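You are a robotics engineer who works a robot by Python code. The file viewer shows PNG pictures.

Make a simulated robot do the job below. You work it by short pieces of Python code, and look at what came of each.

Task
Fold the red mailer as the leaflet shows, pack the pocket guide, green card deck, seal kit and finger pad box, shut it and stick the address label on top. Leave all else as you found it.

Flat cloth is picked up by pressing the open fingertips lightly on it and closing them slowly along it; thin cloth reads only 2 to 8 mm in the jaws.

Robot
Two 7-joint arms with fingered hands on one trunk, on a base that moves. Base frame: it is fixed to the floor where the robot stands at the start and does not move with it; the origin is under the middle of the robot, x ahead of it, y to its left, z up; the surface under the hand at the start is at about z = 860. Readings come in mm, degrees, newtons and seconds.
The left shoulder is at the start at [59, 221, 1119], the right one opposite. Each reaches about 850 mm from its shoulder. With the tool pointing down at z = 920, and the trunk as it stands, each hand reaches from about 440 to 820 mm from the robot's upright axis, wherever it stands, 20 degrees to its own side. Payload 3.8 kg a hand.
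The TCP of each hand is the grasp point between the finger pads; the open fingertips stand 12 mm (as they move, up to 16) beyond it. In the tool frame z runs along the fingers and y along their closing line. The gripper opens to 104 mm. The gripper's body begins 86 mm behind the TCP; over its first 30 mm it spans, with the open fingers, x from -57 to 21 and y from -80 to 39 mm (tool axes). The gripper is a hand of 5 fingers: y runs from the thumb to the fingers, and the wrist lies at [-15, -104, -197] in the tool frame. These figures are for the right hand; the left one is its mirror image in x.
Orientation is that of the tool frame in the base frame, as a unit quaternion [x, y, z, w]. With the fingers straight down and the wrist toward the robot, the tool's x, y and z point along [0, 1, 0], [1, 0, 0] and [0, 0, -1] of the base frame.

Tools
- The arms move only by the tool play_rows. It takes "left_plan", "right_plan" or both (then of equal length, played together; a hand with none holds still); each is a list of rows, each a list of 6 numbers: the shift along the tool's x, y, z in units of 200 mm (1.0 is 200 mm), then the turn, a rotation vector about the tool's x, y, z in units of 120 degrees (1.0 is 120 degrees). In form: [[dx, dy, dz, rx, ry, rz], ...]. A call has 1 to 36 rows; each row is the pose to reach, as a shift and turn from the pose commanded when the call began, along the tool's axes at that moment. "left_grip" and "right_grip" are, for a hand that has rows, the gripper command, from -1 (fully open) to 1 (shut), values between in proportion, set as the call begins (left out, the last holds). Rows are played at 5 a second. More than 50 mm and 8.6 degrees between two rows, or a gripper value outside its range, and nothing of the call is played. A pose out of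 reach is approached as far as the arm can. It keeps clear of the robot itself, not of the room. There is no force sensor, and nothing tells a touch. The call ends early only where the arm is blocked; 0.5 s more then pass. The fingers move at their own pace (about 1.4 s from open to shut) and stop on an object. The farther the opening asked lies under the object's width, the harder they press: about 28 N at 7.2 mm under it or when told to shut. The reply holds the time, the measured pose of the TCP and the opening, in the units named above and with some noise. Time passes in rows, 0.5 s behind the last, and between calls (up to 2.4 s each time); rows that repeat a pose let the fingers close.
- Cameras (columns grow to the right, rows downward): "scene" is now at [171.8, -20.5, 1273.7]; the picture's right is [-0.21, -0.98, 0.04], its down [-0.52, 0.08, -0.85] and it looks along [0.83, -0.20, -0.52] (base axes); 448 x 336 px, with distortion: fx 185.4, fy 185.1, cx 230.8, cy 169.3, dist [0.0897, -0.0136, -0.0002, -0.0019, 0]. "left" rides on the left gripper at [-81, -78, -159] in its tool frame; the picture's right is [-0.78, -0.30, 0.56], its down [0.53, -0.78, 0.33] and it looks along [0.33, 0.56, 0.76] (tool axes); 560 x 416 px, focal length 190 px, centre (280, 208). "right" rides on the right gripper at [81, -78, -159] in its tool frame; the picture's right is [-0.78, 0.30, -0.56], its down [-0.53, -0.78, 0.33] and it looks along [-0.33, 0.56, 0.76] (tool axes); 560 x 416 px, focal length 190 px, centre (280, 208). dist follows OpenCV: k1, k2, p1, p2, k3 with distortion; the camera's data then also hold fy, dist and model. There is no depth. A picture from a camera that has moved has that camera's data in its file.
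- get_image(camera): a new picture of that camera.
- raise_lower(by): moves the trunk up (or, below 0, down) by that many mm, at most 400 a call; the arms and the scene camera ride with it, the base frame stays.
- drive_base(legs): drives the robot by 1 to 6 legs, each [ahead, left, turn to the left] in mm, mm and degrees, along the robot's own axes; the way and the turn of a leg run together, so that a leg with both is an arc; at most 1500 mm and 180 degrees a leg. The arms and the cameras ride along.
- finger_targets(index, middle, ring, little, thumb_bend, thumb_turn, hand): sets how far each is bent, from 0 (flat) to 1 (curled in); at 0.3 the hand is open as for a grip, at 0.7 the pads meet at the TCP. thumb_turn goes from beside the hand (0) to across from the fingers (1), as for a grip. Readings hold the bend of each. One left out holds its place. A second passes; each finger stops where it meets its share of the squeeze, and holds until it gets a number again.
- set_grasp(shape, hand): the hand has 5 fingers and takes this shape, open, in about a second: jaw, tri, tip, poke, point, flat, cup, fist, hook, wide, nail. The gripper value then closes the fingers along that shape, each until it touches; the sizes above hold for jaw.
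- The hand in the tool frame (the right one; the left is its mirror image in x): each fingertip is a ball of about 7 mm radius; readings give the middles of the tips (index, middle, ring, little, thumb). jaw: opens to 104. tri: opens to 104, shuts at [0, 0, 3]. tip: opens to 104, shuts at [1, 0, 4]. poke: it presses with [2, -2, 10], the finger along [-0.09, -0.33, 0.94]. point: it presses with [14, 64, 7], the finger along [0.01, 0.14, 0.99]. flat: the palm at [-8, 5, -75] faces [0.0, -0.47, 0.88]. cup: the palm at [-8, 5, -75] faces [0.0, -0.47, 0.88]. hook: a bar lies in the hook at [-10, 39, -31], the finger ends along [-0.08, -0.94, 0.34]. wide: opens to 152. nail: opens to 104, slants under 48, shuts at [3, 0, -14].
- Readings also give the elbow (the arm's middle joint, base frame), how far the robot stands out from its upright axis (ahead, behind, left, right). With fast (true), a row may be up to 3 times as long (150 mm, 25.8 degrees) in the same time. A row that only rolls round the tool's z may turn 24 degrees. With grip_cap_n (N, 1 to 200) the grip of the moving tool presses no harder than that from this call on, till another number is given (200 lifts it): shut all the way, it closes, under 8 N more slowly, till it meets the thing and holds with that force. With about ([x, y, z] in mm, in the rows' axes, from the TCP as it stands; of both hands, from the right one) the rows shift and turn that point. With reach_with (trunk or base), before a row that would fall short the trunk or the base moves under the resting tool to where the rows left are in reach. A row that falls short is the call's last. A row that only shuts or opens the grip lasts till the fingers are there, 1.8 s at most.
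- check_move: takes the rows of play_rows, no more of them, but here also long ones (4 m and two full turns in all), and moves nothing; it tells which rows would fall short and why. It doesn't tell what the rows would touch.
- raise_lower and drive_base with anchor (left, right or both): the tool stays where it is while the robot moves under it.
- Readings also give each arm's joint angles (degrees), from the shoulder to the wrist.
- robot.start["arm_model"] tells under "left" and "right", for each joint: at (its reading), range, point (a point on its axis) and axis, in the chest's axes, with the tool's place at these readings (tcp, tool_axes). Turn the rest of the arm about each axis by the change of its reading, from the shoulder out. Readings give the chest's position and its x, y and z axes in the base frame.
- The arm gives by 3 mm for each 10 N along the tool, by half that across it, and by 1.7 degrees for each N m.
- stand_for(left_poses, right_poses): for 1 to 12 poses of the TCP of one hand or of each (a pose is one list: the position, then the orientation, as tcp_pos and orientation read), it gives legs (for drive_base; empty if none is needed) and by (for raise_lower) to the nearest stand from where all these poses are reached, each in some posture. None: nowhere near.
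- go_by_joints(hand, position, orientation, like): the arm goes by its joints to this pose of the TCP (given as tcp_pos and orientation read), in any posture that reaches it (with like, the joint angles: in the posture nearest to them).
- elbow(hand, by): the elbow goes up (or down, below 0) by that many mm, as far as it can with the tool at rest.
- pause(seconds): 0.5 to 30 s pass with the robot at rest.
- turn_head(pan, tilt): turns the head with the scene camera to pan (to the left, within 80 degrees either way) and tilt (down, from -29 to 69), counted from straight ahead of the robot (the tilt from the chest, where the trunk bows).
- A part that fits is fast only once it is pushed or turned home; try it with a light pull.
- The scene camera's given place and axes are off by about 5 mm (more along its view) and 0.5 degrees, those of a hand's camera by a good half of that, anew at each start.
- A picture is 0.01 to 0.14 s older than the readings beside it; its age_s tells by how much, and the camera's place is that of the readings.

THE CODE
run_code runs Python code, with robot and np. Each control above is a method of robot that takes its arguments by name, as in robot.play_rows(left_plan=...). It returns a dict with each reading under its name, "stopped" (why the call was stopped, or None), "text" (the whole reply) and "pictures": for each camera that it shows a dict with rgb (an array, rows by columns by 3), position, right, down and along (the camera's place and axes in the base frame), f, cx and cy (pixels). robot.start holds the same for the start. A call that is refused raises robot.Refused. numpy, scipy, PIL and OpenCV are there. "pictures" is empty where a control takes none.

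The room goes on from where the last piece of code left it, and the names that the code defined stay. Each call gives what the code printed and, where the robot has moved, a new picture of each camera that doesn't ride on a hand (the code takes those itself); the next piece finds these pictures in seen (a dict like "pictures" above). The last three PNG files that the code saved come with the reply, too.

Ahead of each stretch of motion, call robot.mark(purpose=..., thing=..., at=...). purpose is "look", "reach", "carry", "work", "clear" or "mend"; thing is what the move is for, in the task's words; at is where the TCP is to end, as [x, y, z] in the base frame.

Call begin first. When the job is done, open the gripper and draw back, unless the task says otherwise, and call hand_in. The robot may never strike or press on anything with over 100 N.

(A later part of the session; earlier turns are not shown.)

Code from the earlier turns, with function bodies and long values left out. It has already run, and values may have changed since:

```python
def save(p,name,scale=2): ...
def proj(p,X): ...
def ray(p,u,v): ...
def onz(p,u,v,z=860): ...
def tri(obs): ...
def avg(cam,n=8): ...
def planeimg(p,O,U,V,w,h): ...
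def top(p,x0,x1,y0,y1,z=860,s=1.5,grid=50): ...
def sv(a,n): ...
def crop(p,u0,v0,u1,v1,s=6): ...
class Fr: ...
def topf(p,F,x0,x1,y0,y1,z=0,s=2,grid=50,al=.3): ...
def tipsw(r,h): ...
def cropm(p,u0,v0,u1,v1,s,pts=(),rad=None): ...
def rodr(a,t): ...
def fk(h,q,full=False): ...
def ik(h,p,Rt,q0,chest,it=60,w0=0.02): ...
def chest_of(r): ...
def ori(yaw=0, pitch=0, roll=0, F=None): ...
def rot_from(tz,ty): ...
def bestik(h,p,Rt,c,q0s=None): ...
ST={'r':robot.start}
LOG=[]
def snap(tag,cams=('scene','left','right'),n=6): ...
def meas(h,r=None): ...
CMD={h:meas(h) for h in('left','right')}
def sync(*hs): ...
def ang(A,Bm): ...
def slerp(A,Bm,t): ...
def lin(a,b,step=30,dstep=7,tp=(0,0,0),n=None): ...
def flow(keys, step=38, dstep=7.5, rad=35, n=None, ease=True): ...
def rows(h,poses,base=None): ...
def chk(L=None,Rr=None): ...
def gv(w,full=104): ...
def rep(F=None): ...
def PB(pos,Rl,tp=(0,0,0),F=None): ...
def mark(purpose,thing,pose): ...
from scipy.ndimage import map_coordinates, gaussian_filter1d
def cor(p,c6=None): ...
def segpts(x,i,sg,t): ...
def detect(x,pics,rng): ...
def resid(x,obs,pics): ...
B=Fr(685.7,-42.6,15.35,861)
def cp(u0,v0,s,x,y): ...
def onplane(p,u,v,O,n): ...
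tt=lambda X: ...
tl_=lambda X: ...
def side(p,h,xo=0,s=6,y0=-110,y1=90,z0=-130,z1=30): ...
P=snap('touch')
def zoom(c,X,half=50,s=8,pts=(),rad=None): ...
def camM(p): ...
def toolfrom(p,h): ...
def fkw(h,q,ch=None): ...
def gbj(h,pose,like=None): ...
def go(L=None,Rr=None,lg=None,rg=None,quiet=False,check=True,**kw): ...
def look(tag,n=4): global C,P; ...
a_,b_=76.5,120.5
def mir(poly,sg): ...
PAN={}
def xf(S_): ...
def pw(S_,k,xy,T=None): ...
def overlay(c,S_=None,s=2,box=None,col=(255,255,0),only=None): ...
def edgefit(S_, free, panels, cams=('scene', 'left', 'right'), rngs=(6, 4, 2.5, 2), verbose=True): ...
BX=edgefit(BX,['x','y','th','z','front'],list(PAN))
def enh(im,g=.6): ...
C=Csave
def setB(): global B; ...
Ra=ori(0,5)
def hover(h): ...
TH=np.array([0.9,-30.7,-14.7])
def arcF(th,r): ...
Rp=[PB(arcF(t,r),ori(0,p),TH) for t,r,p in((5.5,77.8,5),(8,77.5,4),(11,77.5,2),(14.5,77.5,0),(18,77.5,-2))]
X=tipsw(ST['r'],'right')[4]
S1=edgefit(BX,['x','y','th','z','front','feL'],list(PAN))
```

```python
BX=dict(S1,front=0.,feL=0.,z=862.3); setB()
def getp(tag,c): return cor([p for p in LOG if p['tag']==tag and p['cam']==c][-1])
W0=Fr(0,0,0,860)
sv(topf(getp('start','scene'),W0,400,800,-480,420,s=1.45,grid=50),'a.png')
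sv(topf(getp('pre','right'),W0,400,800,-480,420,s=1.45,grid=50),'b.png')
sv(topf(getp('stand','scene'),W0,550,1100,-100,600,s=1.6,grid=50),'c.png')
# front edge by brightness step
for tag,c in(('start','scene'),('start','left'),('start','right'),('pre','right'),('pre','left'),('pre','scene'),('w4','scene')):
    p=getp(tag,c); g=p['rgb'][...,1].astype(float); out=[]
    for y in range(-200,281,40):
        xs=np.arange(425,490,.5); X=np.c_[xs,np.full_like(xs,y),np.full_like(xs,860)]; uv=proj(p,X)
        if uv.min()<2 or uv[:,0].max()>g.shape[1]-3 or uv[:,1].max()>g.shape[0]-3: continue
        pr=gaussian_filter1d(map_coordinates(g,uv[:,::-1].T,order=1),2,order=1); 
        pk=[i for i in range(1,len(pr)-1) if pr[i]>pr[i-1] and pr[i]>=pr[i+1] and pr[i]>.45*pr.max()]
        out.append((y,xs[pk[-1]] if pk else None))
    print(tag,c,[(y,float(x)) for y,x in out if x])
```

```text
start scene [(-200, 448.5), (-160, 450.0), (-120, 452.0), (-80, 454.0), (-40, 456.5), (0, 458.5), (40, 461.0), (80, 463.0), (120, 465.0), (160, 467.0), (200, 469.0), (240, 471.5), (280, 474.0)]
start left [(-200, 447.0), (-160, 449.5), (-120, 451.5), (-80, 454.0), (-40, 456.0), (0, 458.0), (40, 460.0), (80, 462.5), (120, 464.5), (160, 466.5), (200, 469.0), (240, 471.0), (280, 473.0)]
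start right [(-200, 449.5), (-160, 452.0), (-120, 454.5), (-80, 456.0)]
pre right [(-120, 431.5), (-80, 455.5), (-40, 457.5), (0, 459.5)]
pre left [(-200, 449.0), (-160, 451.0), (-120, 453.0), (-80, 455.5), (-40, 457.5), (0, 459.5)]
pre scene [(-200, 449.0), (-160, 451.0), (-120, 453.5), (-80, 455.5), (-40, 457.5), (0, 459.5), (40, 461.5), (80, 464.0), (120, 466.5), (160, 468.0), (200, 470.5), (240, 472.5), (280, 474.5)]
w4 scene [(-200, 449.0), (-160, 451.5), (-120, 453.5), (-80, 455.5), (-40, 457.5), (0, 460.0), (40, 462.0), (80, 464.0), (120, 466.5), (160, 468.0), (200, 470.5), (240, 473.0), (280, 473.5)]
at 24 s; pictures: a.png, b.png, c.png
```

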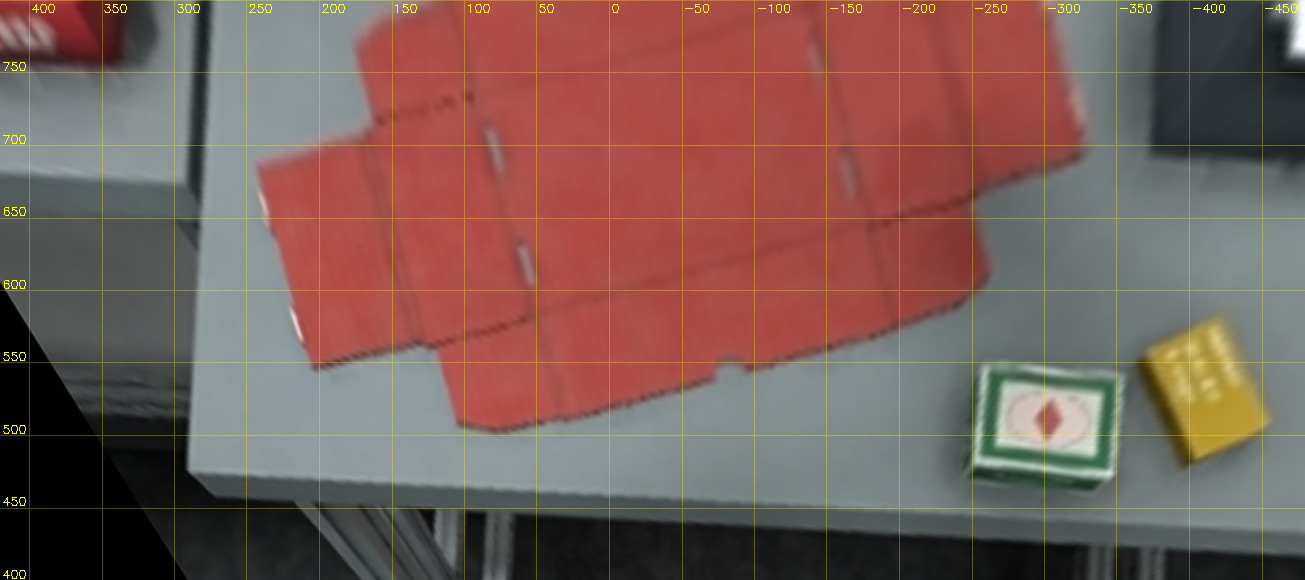

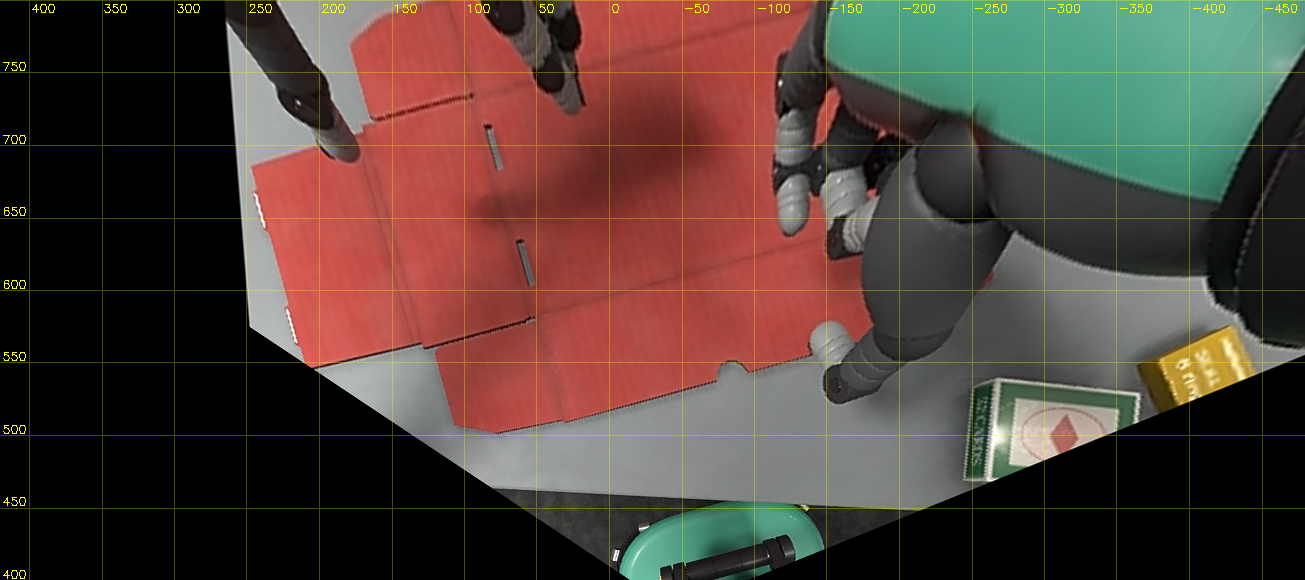

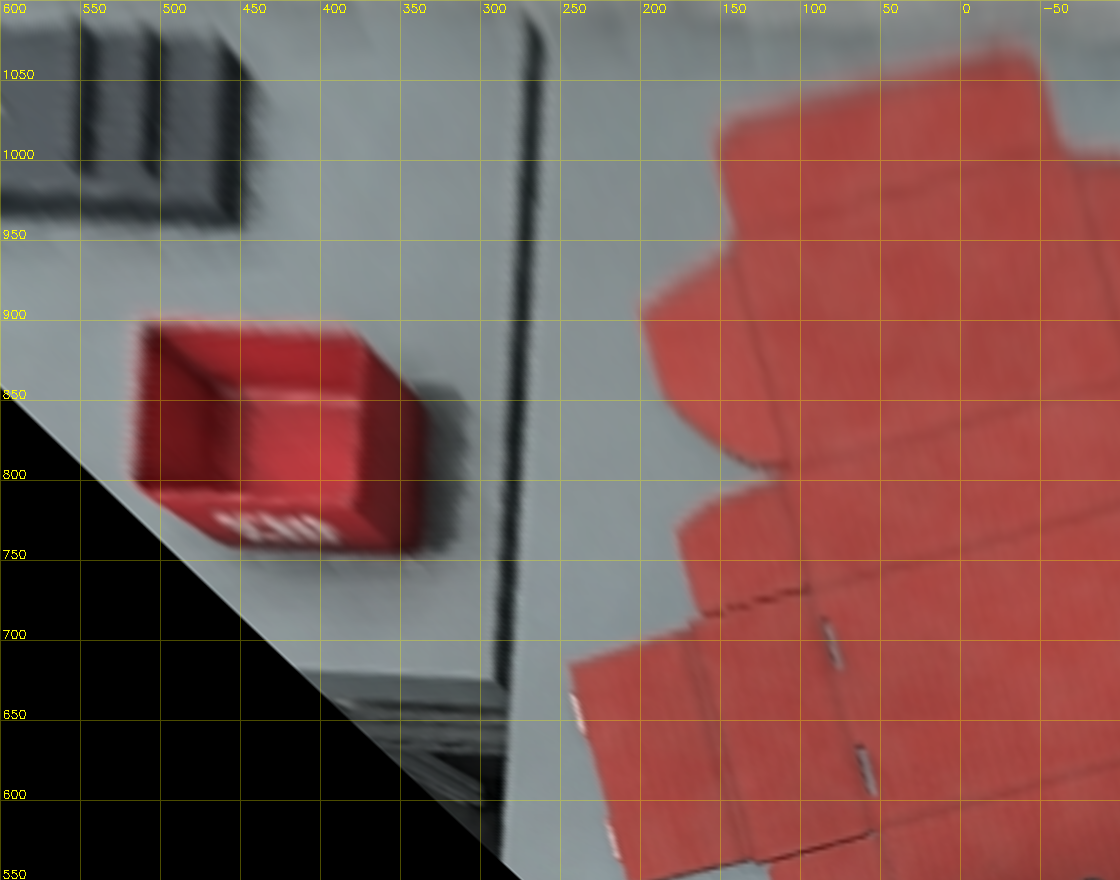

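```python
HP=np.array([-3.5,-0.3,1.8]); RH=ori(-90,1.2,20)
print(B.l(tipsw(ST['r'],'left')))
hold=lambda F,x=-4,y=103,z=6.8: PB((x,y,z),RH,HP,F)
Lp=lin(CMD['left'],hold(B,-4,103.5),dstep=5,tp=HP)
F1=Fr(660,15,11.5);F2=Fr(615,58,5.5)
L2=flow([Lp[-1],hold(F1),hold(F2)],step=16,dstep=2,rad=30)
RB=Fr(179.5,-171.4,15.1)
stby=PB((640,-230,110),ori(65,5),(0,106,-19),RB)
Rp=flow([CMD['right'],PB((-110,-40,70),ori(0,0)),stby],n=len(Lp)+len(L2),rad=50)
mark('carry','red mailer',L2[-1])
go(Lp+L2,Rp)
look('drag1')
BX=edgefit(dict(BX,x=615,y=58,th=5.5),['x','y','th','z'],list(PAN),rngs=(9,6,4,2.5,2));setB()
sv(overlay('scene',s=3),'a.png')
```

```text
[[ -9.7  45.4  12.8]
 [  7.2  44.   10.9]
 [ 25.   42.8  15.4]
 [ 39.4  46.   35. ]
 [  0.4 163.3  10.6]]
left tcp [-24.5 217.1  11.4] err [ 2.7 -0.8  1.7] ang 0.3 w 96.6 q [ 44  60 -31 106  98 -72 -78] el [-347.  479.  142.]
    tips [[-39.4, 160.1, 7.4], [-25.0, 156.9, 12.1], [-10.1, 153.3, 22.4], [-2.7, 155.5, 45.6], [-12.4, 275.6, 9.9]] bend [0.3, 0.3, 0.3, 0.3, 0.34, 1.0]
right tcp [  56.  -318.5   80.8] err [-1.1  0.2 -1. ] ang 0.5 w 44.0 q [ 81  57 -59  69 110 -77 -58] el [-312. -440.  218.]
    tips [[67.7, -293.4, 97.3], [60.3, -329.9, 127.3], [73.0, -340.2, 134.0], [81.8, -346.7, 141.2], [40.1, -345.1, 93.2]] bend [0.62, 0.93, 0.95, 0.96, 0.4, 1.0]
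t 28.0 stopped None chest [198.2, -169.5, 1127.1]
fit {'x': 649.9, 'y': 27.9, 'th': 12.3, 'z': 863.1} n 514 med 0.29 {'base': 0, 'front': 57, 'back': 1, 'lid': 9, 'tuck': 71, 'feL': 29, 'beL': 33, 'soL': 5, 'stL': 1, 'siL': 33, 'duL': 57, 'feR': 45, 'beR': 30, 'soR': 5, 'stR': 1, 'siR': 99, 'duR': 38}
at 30 s; pictures: scene, a.png
```

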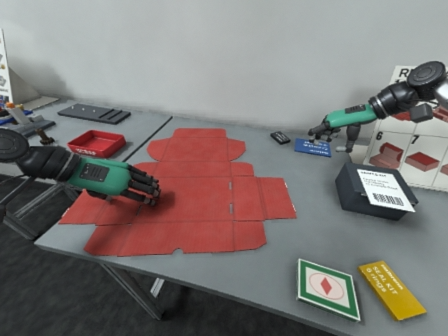

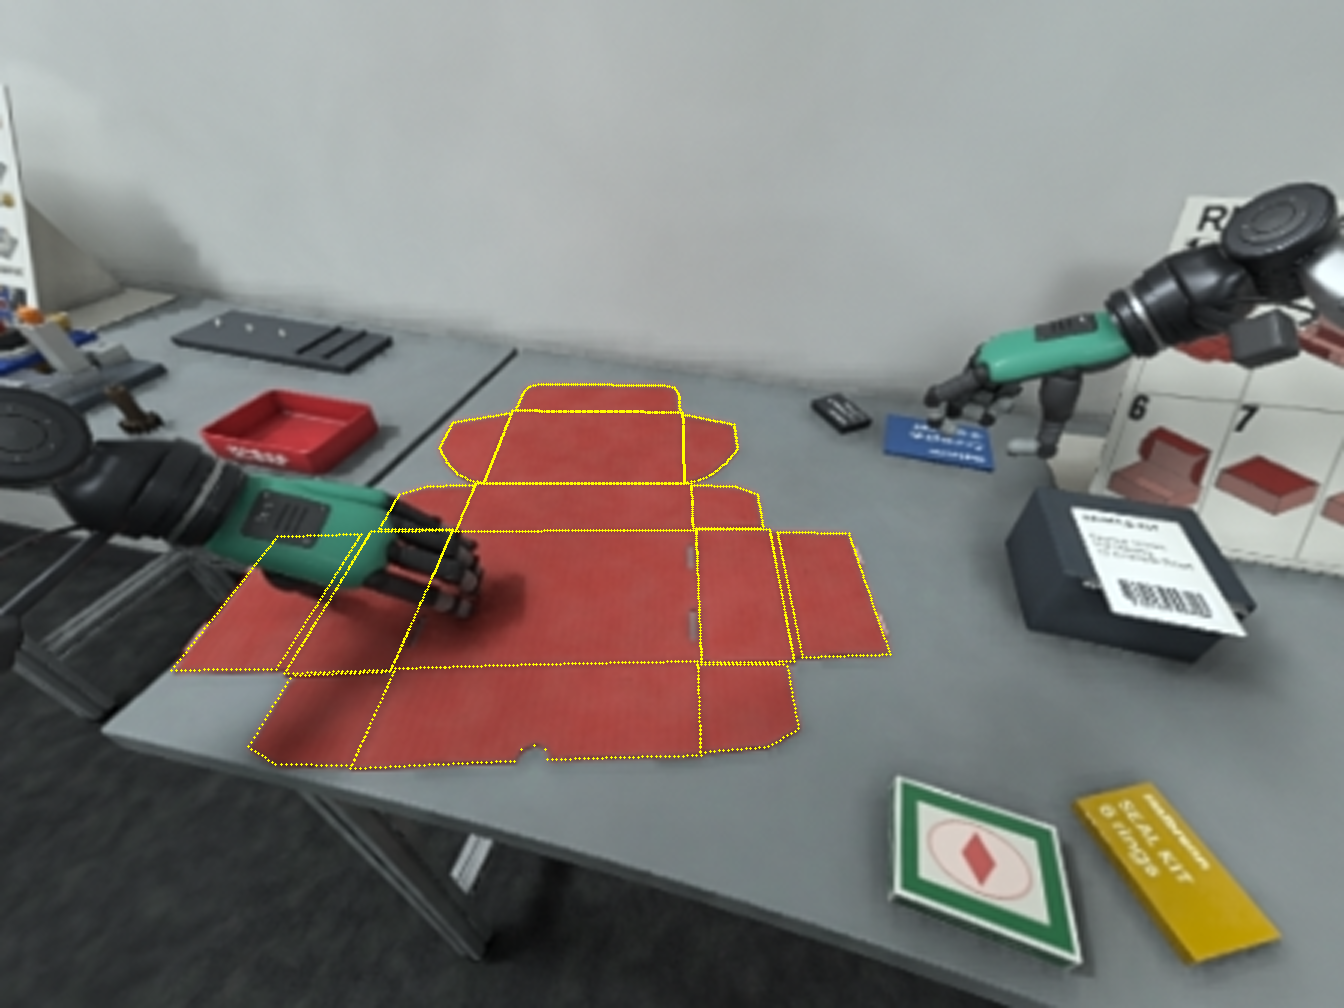

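```python
print(B.l(tipsw(ST['r'],'left')))
Lp=flow([CMD['left'],(CMD['left'][0]+[0,0,35],CMD['left'][1])],step=20)
mark('mend','red mailer',Lp[-1])
go(Lp,None,quiet=True)
for h in('left','right'):
    ST['r']=robot.set_grasp(shape='flat',hand=h); print(h,ST['r'][h+'_fingertips'],ST['r'][h+'_bend'])
look('flat')
save(P['scene'],'a.png',3)
sv(enh(np.hstack([side(C['scene'],'right',0,4,-130,130,-160,30),side(C['right'],'right',0,4,-130,130,-160,30)[:, :300]])),'b.png')
save(P['right'],'c.png',2)
```

```text
[[-24.5  80.5   7.4]
 [ -9.9  78.4  12.1]
 [  5.2  76.   22.4]
 [ 12.5  78.8  45.6]
 [ -6.6 197.8   9.9]]
left [[-12.2, 94.8, -21.1], [11.4, 102.5, -14.7], [31.8, 94.5, -21.1], [53.1, 73.0, -33.0], [-45.8, 52.8, -44.2]] [0.01, 0.03, 0.03, 0.04, 0.33, 0.19]
right [[11.0, 94.4, -21.9], [-12.2, 100.1, -13.5], [-31.9, 91.2, -17.0], [-56.3, 69.5, -30.1], [47.9, 52.3, -46.9]] [0.03, 0.05, 0.07, 0.12, 0.74, 0.22]
at 34 s; pictures: scene, a.png, b.png, c.png
```

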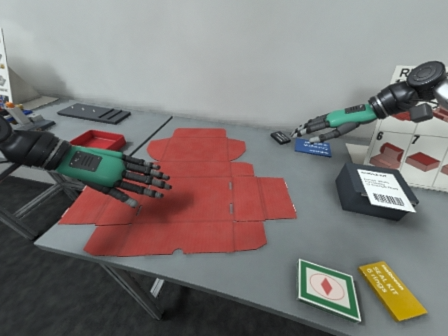

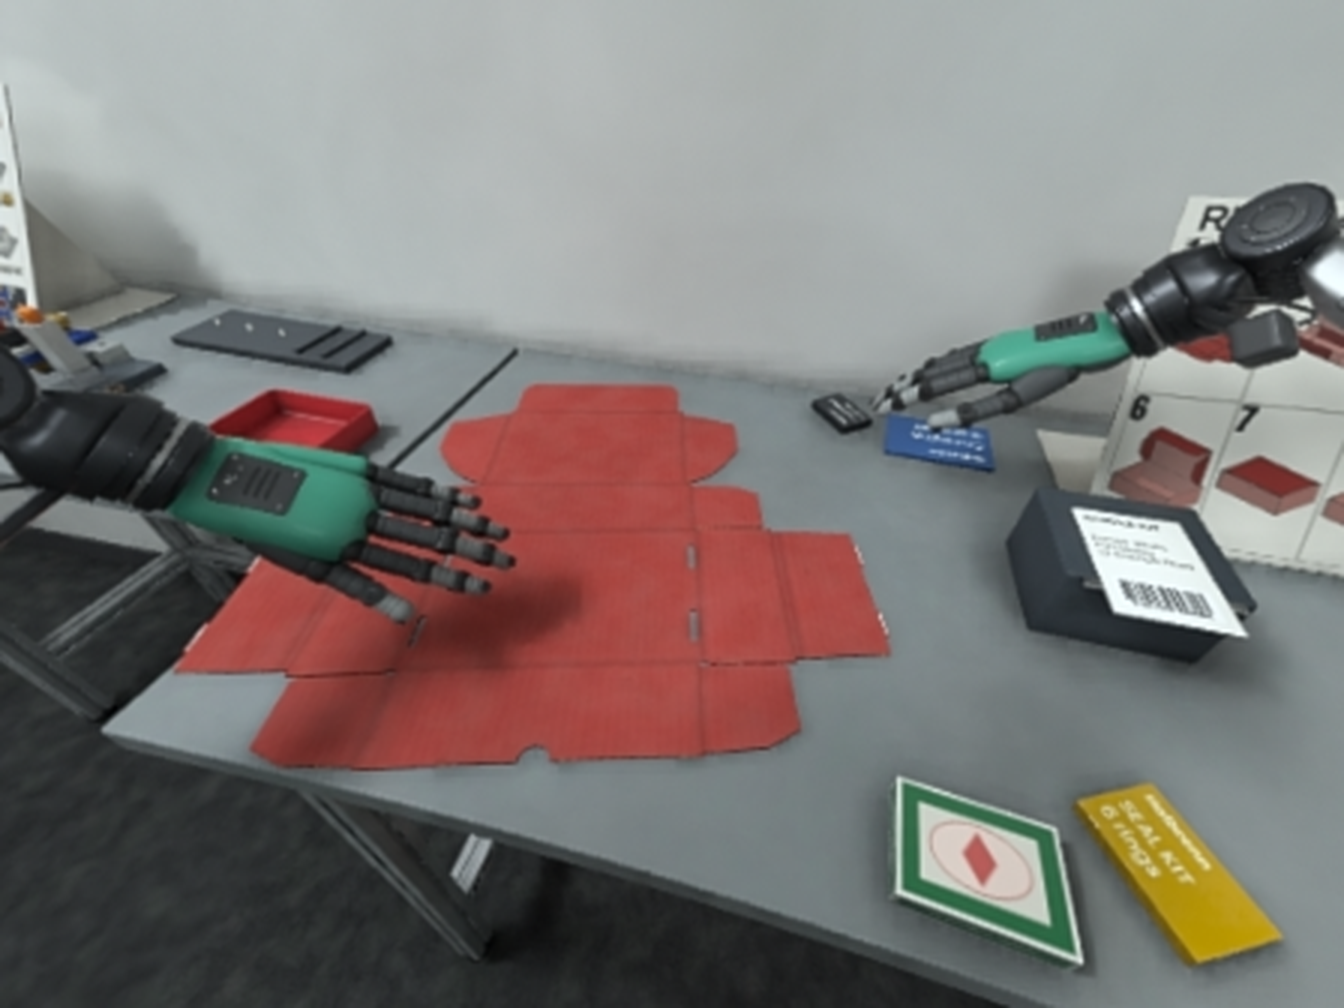

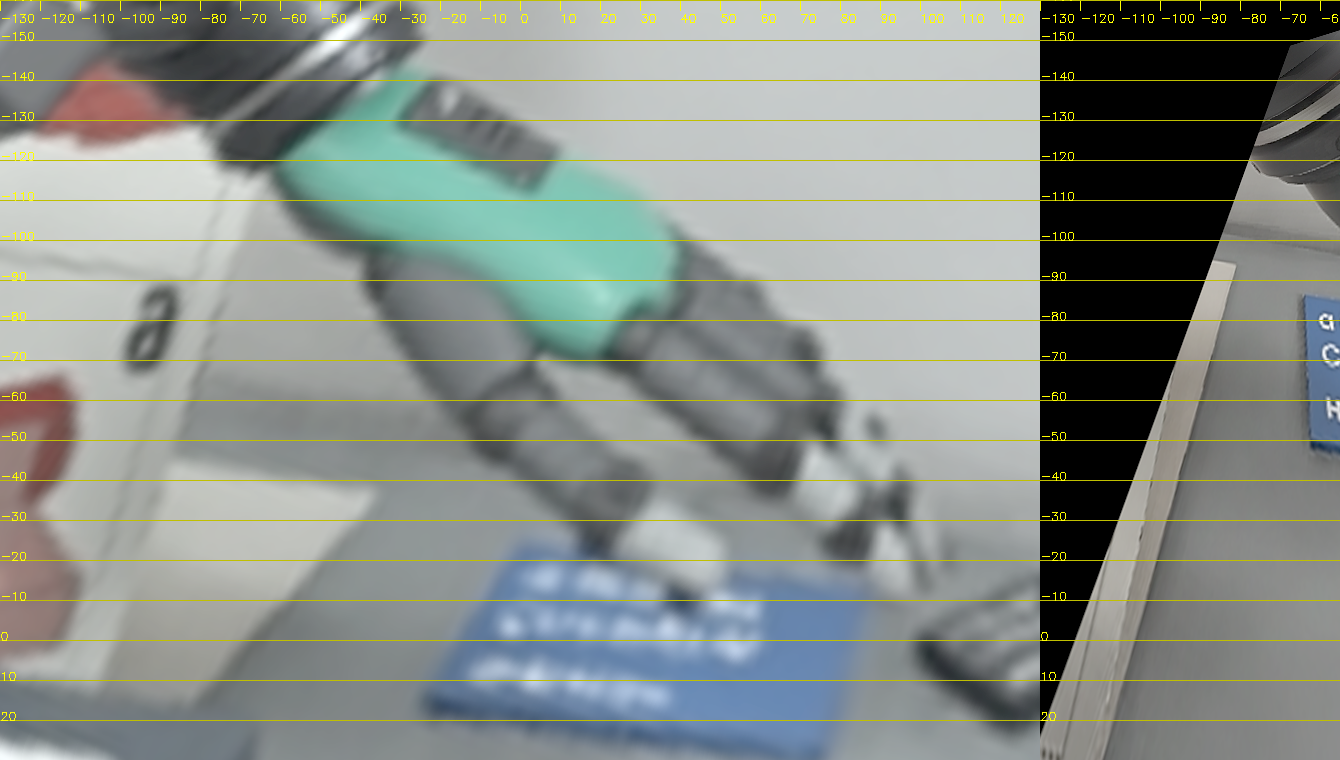

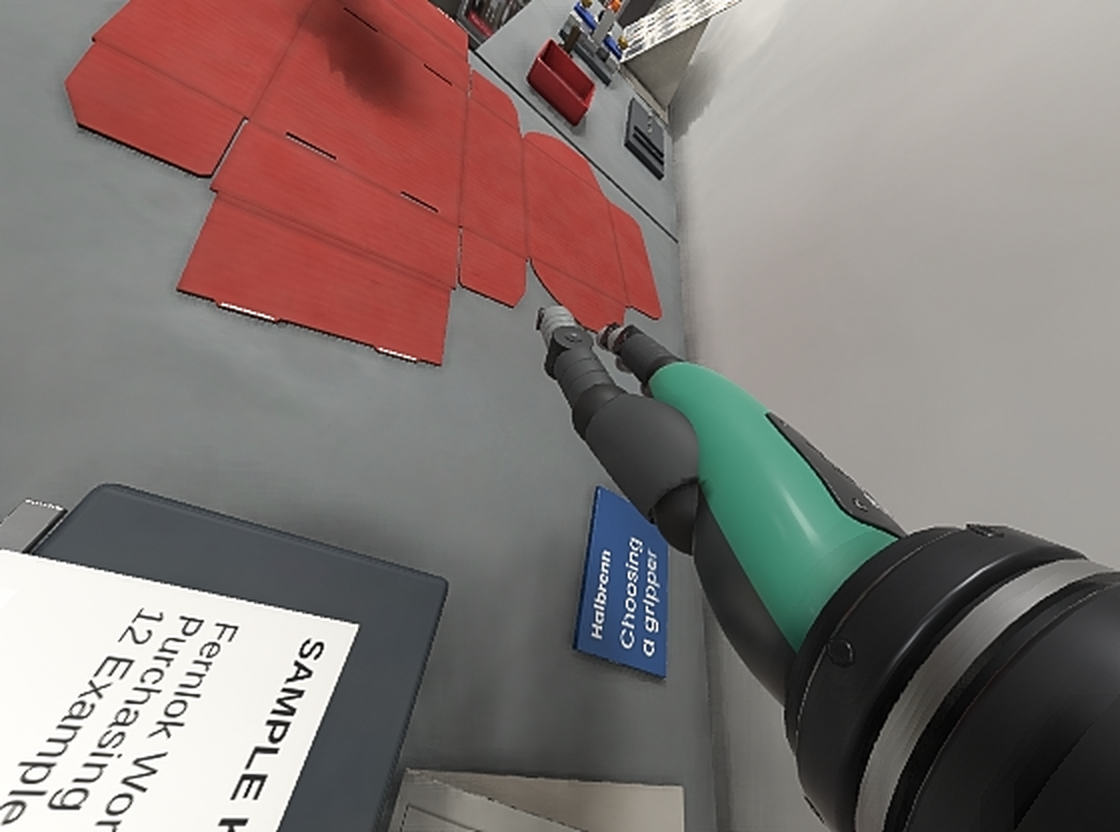

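```python
FT={'left':np.array([11.4,102.5,-14.7]),'right':np.array([-11.4,102.5,-14.7])}
RF=ori(-90,23)
fh=lambda F,z=3,x=30,y=20: PB((x,y,z),RF,FT['left'],F)
Lp=flow([CMD['left'],fh(B,25),fh(B,12)],step=22,rad=15)
Lp+=lin(Lp[-1],fh(B),3)
F2=Fr(610,66,5)
L2=flow([Lp[-1],fh(F2)],step=14,dstep=2)
mark('carry','red mailer',L2[-1])
go(Lp+L2,None)
print(ST['r']['left_fingertips'])
look('drag2')
BX=edgefit(dict(BX,x=610,y=66,th=5),['x','y','th','z'],list(PAN),rngs=(9,6,4,2.5,2));setB()
sv(overlay('scene',s=3),'a.png')
```

```text
left tcp [  1.  150.7 -51.4] err [-0.3 -0.4 -0.8] ang 0.3 w 0.3 q [ 52  42 -35  64 112 -94 -92] el [-291.  315.  105.]
    tips [[-20.9, 73.7, 9.8], [0.7, 60.1, 7.5], [22.3, 68.1, 8.8], [47.9, 89.9, 7.5], [-44.7, 122.2, 14.4]] bend [0.0, 0.0, 0.0, 0.02, 0.7, 0.0]
right tcp [ 107.7 -389.1   79.6] err [-1.5  0.1 -2.2] ang 0.4 w 0.0 q [ 81  57 -59  69 110 -77 -58] el [-249. -540.  218.]
    tips [[133.0, -297.8, 113.7], [158.0, -296.7, 109.5], [173.3, -312.8, 113.1], [186.0, -342.7, 122.9], [90.6, -325.6, 132.6]] bend [0.0, 0.0, 0.0, 0.0, 0.7, 0.0]
t 37.4 stopped None chest [198.5, -170.1, 1127.2]
[[-11.6, 96.9, -25.1], [11.5, 105.8, -18.6], [31.9, 96.5, -24.0], [54.5, 73.0, -32.5], [-41.4, 57.3, -47.2]]
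fit {'x': 647.3, 'y': 29.6, 'th': 12.5, 'z': 863.2} n 459 med 0.21 {'base': 2, 'front': 56, 'back': 6, 'lid': 9, 'tuck': 62, 'feL': 19, 'beL': 28, 'soL': 3, 'stL': 0, 'siL': 16, 'duL': 39, 'feR': 45, 'beR': 29, 'soR': 12, 'stR': 3, 'siR': 103, 'duR': 27}
at 37 s; pictures: scene, a.png
```

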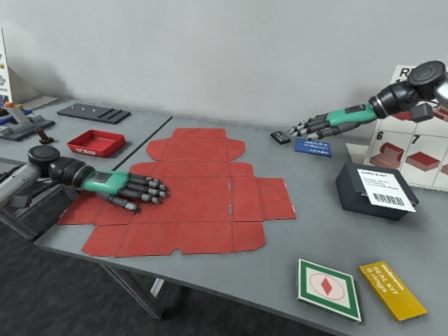

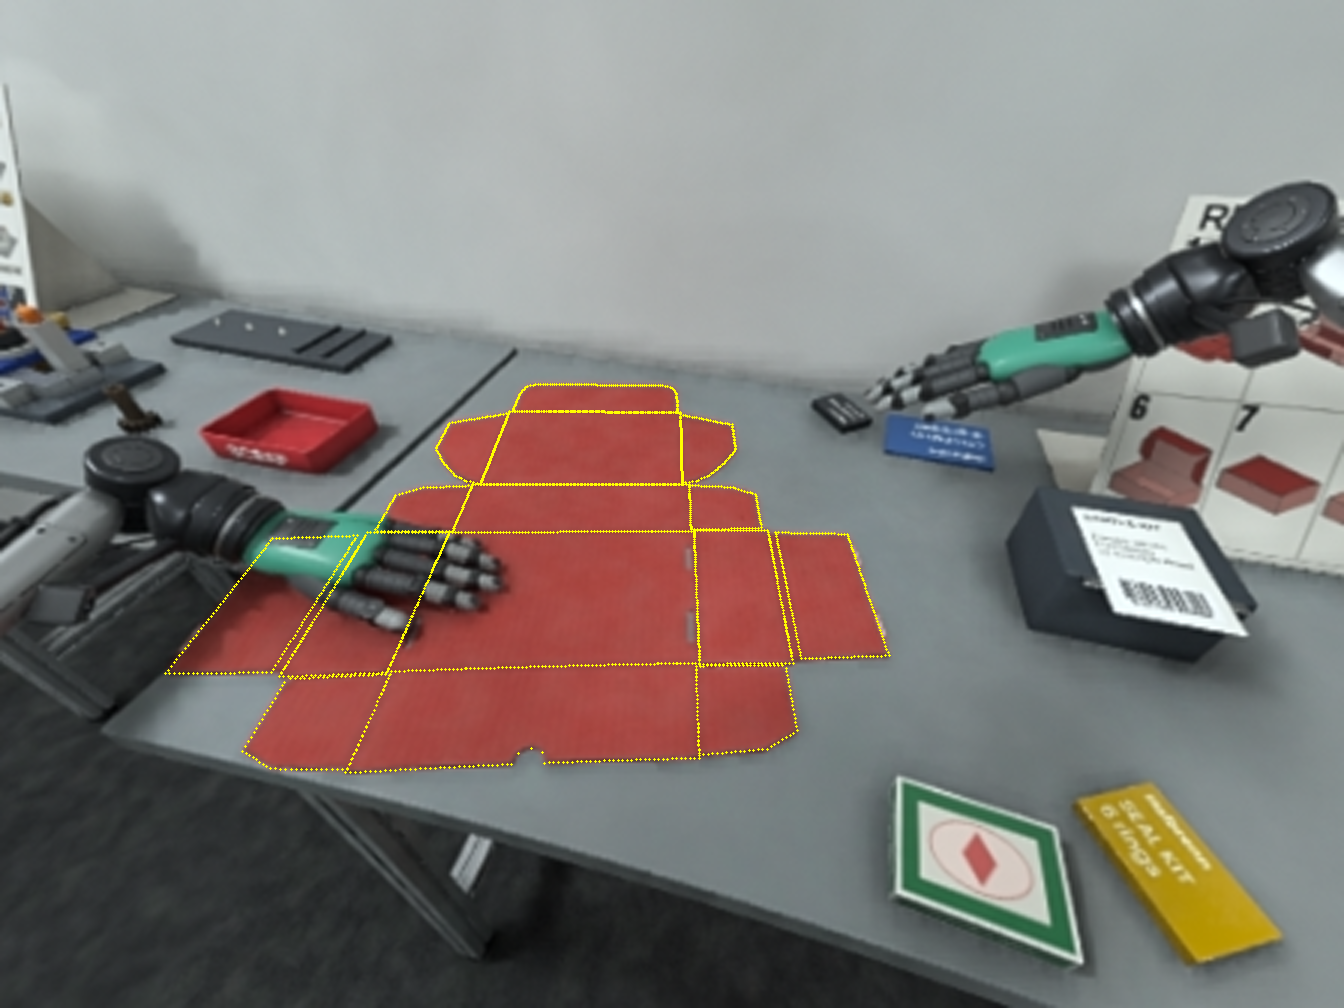

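```python
print(ST['r']['right_fingertips'])
FT={'left':np.array([11.5,105.8,-18.6]),'right':np.array([-11.5,105.8,-18.6])}
p0=CMD['left']; Lp=lin(p0,(p0[0]-[0,0,6],p0[1]),3)
def carry(pose,Fa,Fb): 
    M=Fb.R@Fa.R.T; return (Fb.o+M@(pose[0]-Fa.o),M@pose[1])
F2=Fr(610,66,5)
L2=flow([Lp[-1],carry(Lp[-1],B,F2)],step=14,dstep=2)
mark('carry','red mailer',L2[-1])
go(Lp+L2,None)
print(ST['r']['left_fingertips'])
look('drag3')
BX=edgefit(dict(BX,x=615,y=60,th=6),['x','y','th','z'],list(PAN),rngs=(9,6,4,2.5,2));setB()
sv(overlay('scene',s=3),'a.png')
```

```text
[[11.2, 96.9, -25.1], [-11.5, 106.9, -19.9], [-31.8, 98.2, -24.4], [-54.8, 76.4, -36.3], [39.9, 57.0, -47.8]]
left tcp [ -5.  188.1 -52.9] err [ 0.  -2.6  3.7] ang 0.7 w 0.3 q [  57   40  -36   52  111 -105 -102] el [-272.  309.  119.]
    tips [[-36.8, 114.7, 8.9], [-17.2, 97.5, 8.0], [6.1, 101.8, 8.4], [34.1, 121.4, 12.1], [-53.7, 166.1, 13.2]] bend [0.0, 0.0, 0.0, 0.0, 0.7, 0.0]
right tcp [ 108.2 -391.8   79.7] err [-1.8  0.  -2.1] ang 0.4 w 0.0 q [ 81  57 -59  69 110 -77 -58] el [-249. -541.  218.]
    tips [[133.8, -300.5, 113.8], [158.8, -299.6, 109.6], [174.0, -315.7, 113.3], [186.5, -345.6, 123.1], [91.2, -328.2, 132.6]] bend [0.0, 0.0, 0.0, 0.0, 0.7, 0.0]
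t 39.7 stopped None chest [198.2, -170.4, 1127.2]
[[-12.0, 97.2, -24.9], [11.3, 107.5, -19.4], [32.7, 98.4, -23.8], [54.9, 76.0, -37.6], [-41.4, 57.3, -47.2]]
fit {'x': 633.5, 'y': 47.1, 'th': 11.5, 'z': 862.8} n 446 med 0.28 {'base': 1, 'front': 53, 'back': 1, 'lid': 10, 'tuck': 62, 'feL': 16, 'beL': 29, 'soL': 3, 'stL': 0, 'siL': 13, 'duL': 40, 'feR': 44, 'beR': 24, 'soR': 9, 'stR': 3, 'siR': 100, 'duR': 38}
at 40 s; pictures: scene, a.png
```

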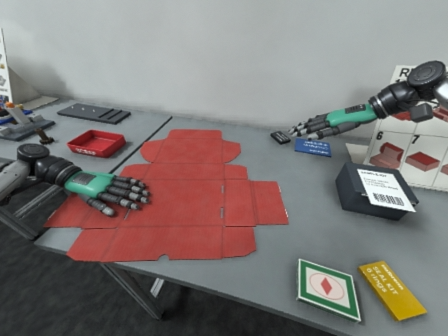

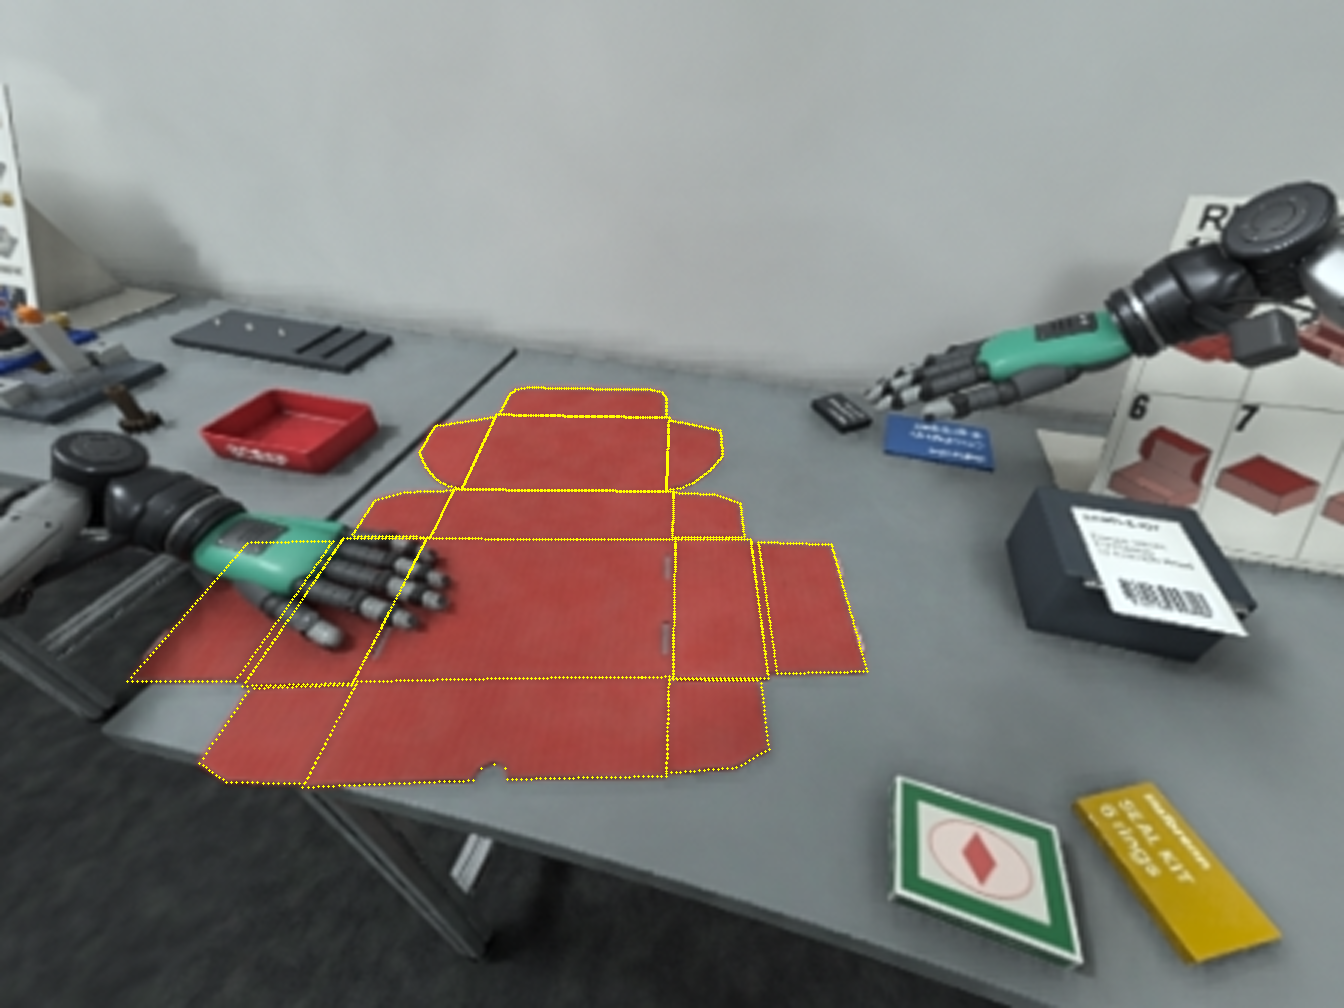

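```python
FT={'left':np.array([11.5,106.9,-19.9]),'right':np.array([-11.5,106.9,-19.9])}
F3=Fr(509.3,68,-3.1)
OL=ori(-72,3,0);OR_=ori(80,3,0)
pl=lambda F,dx=0,z=5.5: PB((79+dx,206,z),OL,FT['left'],F)
pr=lambda F,dx=0,z=5.5: PB((79+dx,-206,z),OR_,FT['right'],F)
Lp=flow([CMD['left'],(CMD['left'][0]+[0,0,35],CMD['left'][1]),pl(B,10,35),pl(B,10,10)],step=25,rad=20,n=12)
Rp=flow([CMD['right'],pr(B,10,45),pr(B,10,10)],step=25,rad=20,n=12)
Lp+=lin(Lp[-1],pl(B,9),n=2);Rp+=lin(Rp[-1],pr(B,9),n=2)
mark('reach','red mailer',Rp[-1])
go(Lp,Rp)
look('behind')
save(P['scene'],'a.png',3)
sv(enh(np.hstack([zoom('left',tipsw(ST['r'],'left')[1],40,8),zoom('right',tipsw(ST['r'],'right')[1],40,8)])),'b.png')
```

```text
left tcp [ 45.2 302.7 -17. ] err [ 0.8 -0.3  3. ] ang 0.3 w 96.0 q [ 61  53 -36  58 100 -89 -81] el [-294.  330.  162.]
    tips [[63.5, 209.0, 12.5], [88.4, 206.4, 8.6], [106.5, 220.6, 11.8], [120.7, 249.8, 24.0], [22.8, 237.6, 32.9]] bend [0.0, 0.0, 0.0, 0.0, 0.7, 0.0]
right tcp [  59.2 -308.6  -18.7] err [ 0.9 -0.5  1.3] ang 0.4 w 0.0 q [ 70  58 -65  88 108 -64 -57] el [-243. -568.  187.]
    tips [[64.9, -212.8, 12.0], [87.6, -205.8, 7.6], [107.5, -219.1, 11.4], [126.2, -245.2, 22.0], [29.4, -248.3, 32.3]] bend [0.0, 0.0, 0.0, 0.0, 0.7, 0.0]
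t 42.9 stopped None chest [197.0, -169.4, 1127.5]
at 43 s; pictures: scene, a.png, b.png
```

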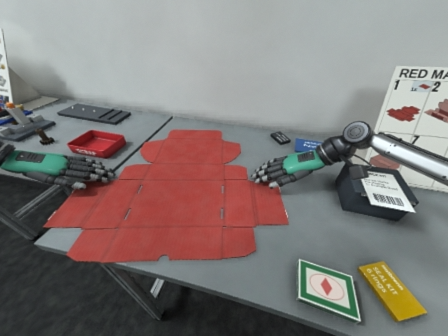

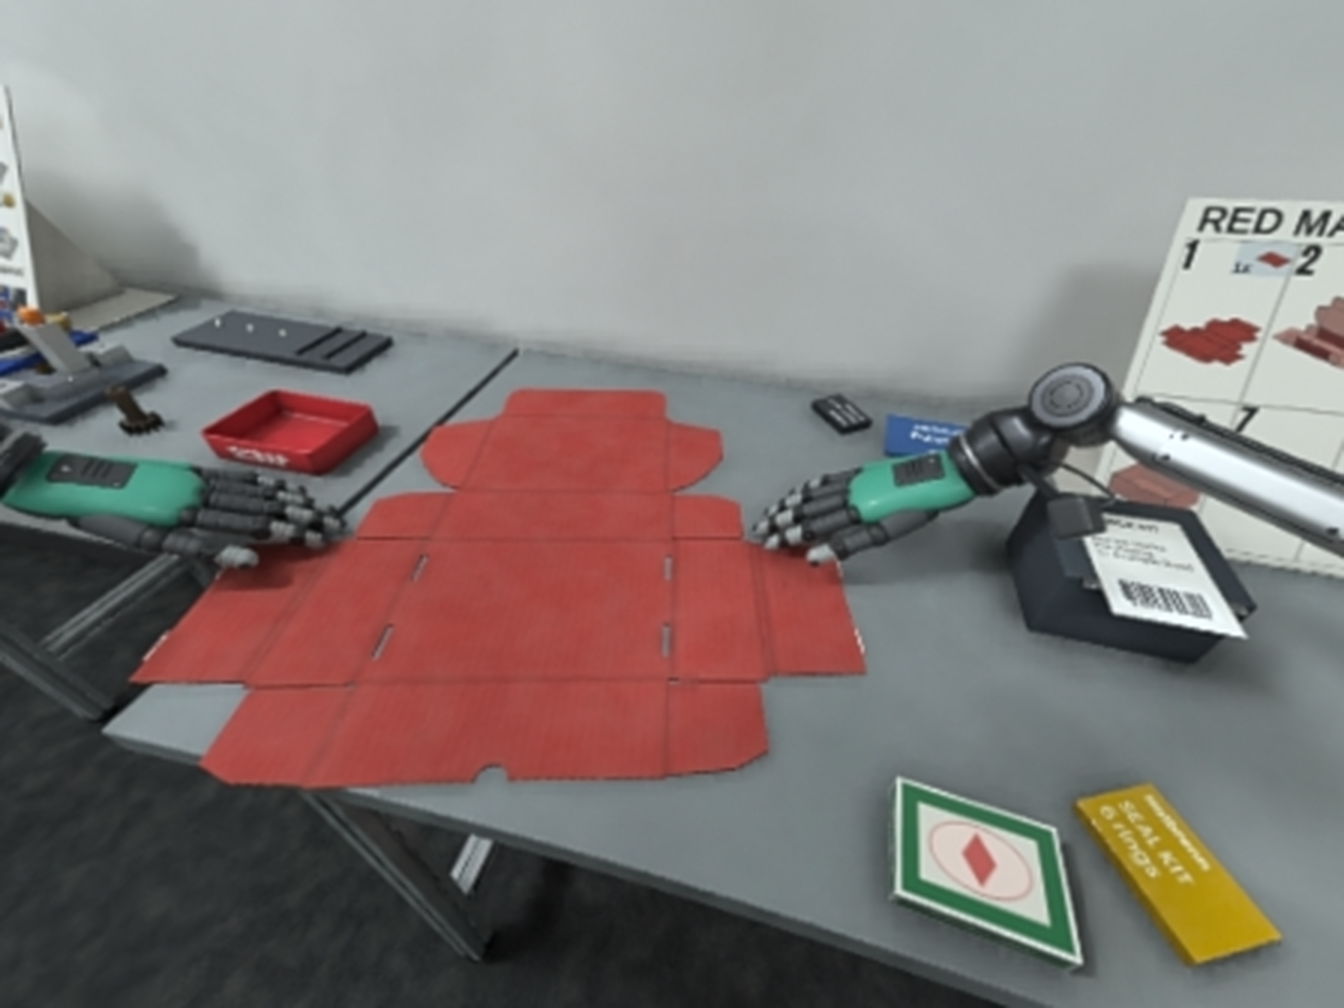

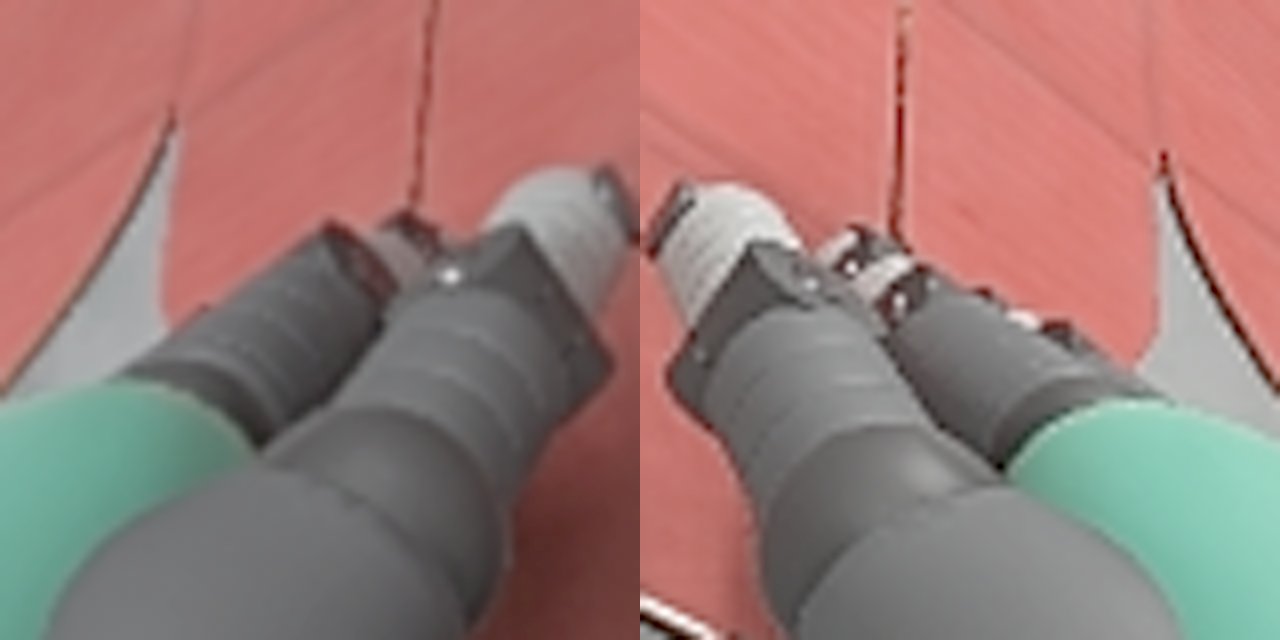

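```python
n=16; v=np.ones(n);v[0]=v[-1]=.4;v[1]=v[-2]=.8; fs=np.cumsum(v)/v.sum()
Fs=[Fr(B.o[0]+(F3.o[0]-B.o[0])*f,B.o[1]+(F3.o[1]-B.o[1])*f,B.deg+(F3.deg-B.deg)*f) for f in fs]
Lp=[pl(B,4,6.5),pl(B,0,6.5)]+[pl(F,0,6.5) for F in Fs]; Rp=[pr(B,4,6.2),pr(B,0,6.2)]+[pr(F,0,6.2) for F in Fs]
mark('carry','red mailer',Rp[-1])
go(Lp,Rp)
look('drag4')
BX=edgefit(dict(BX,x=510,y=66,th=-3),['x','y','th','z'],list(PAN),rngs=(9,6,4,2.5,2));setB()
sv(overlay('scene',s=3),'a.png')
```

```text
left tcp [ -5.3 328.7 -18.6] err [ 1.4 -0.8  0.4] ang 0.2 w 96.0 q [ 59  57 -35  58 102 -99 -95] el [-315.  342.  164.]
    tips [[-11.7, 233.5, 10.9], [11.0, 223.5, 9.4], [32.9, 233.7, 10.3], [54.0, 258.2, 22.4], [-43.6, 271.6, 31.3]] bend [0.0, 0.0, 0.0, 0.0, 0.7, 0.0]
right tcp [-146.9 -264.2  -20.7] err [ 0.6  1.  -1.4] ang 0.4 w 0.0 q [ 57  90 -68 143  80 -38 -10] el [-372. -636.  249.]
    tips [[-116.9, -173.4, 8.0], [-92.6, -173.2, 4.6], [-77.2, -190.0, 9.1], [-65.8, -220.1, 19.7], [-160.1, -198.3, 30.3]] bend [0.0, 0.0, 0.0, 0.0, 0.7, 0.0]
t 47.0 stopped None chest [196.9, -169.5, 1127.5]
fit {'x': 510.4, 'y': 68.2, 'th': -3.8, 'z': 863.0} n 361 med 0.35 {'base': 0, 'front': 0, 'back': 4, 'lid': 18, 'tuck': 91, 'feL': 0, 'beL': 33, 'soL': 6, 'stL': 2, 'siL': 21, 'duL': 57, 'feR': 11, 'beR': 30, 'soR': 5, 'stR': 3, 'siR': 25, 'duR': 55}
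at 47 s; pictures: scene, a.png
```

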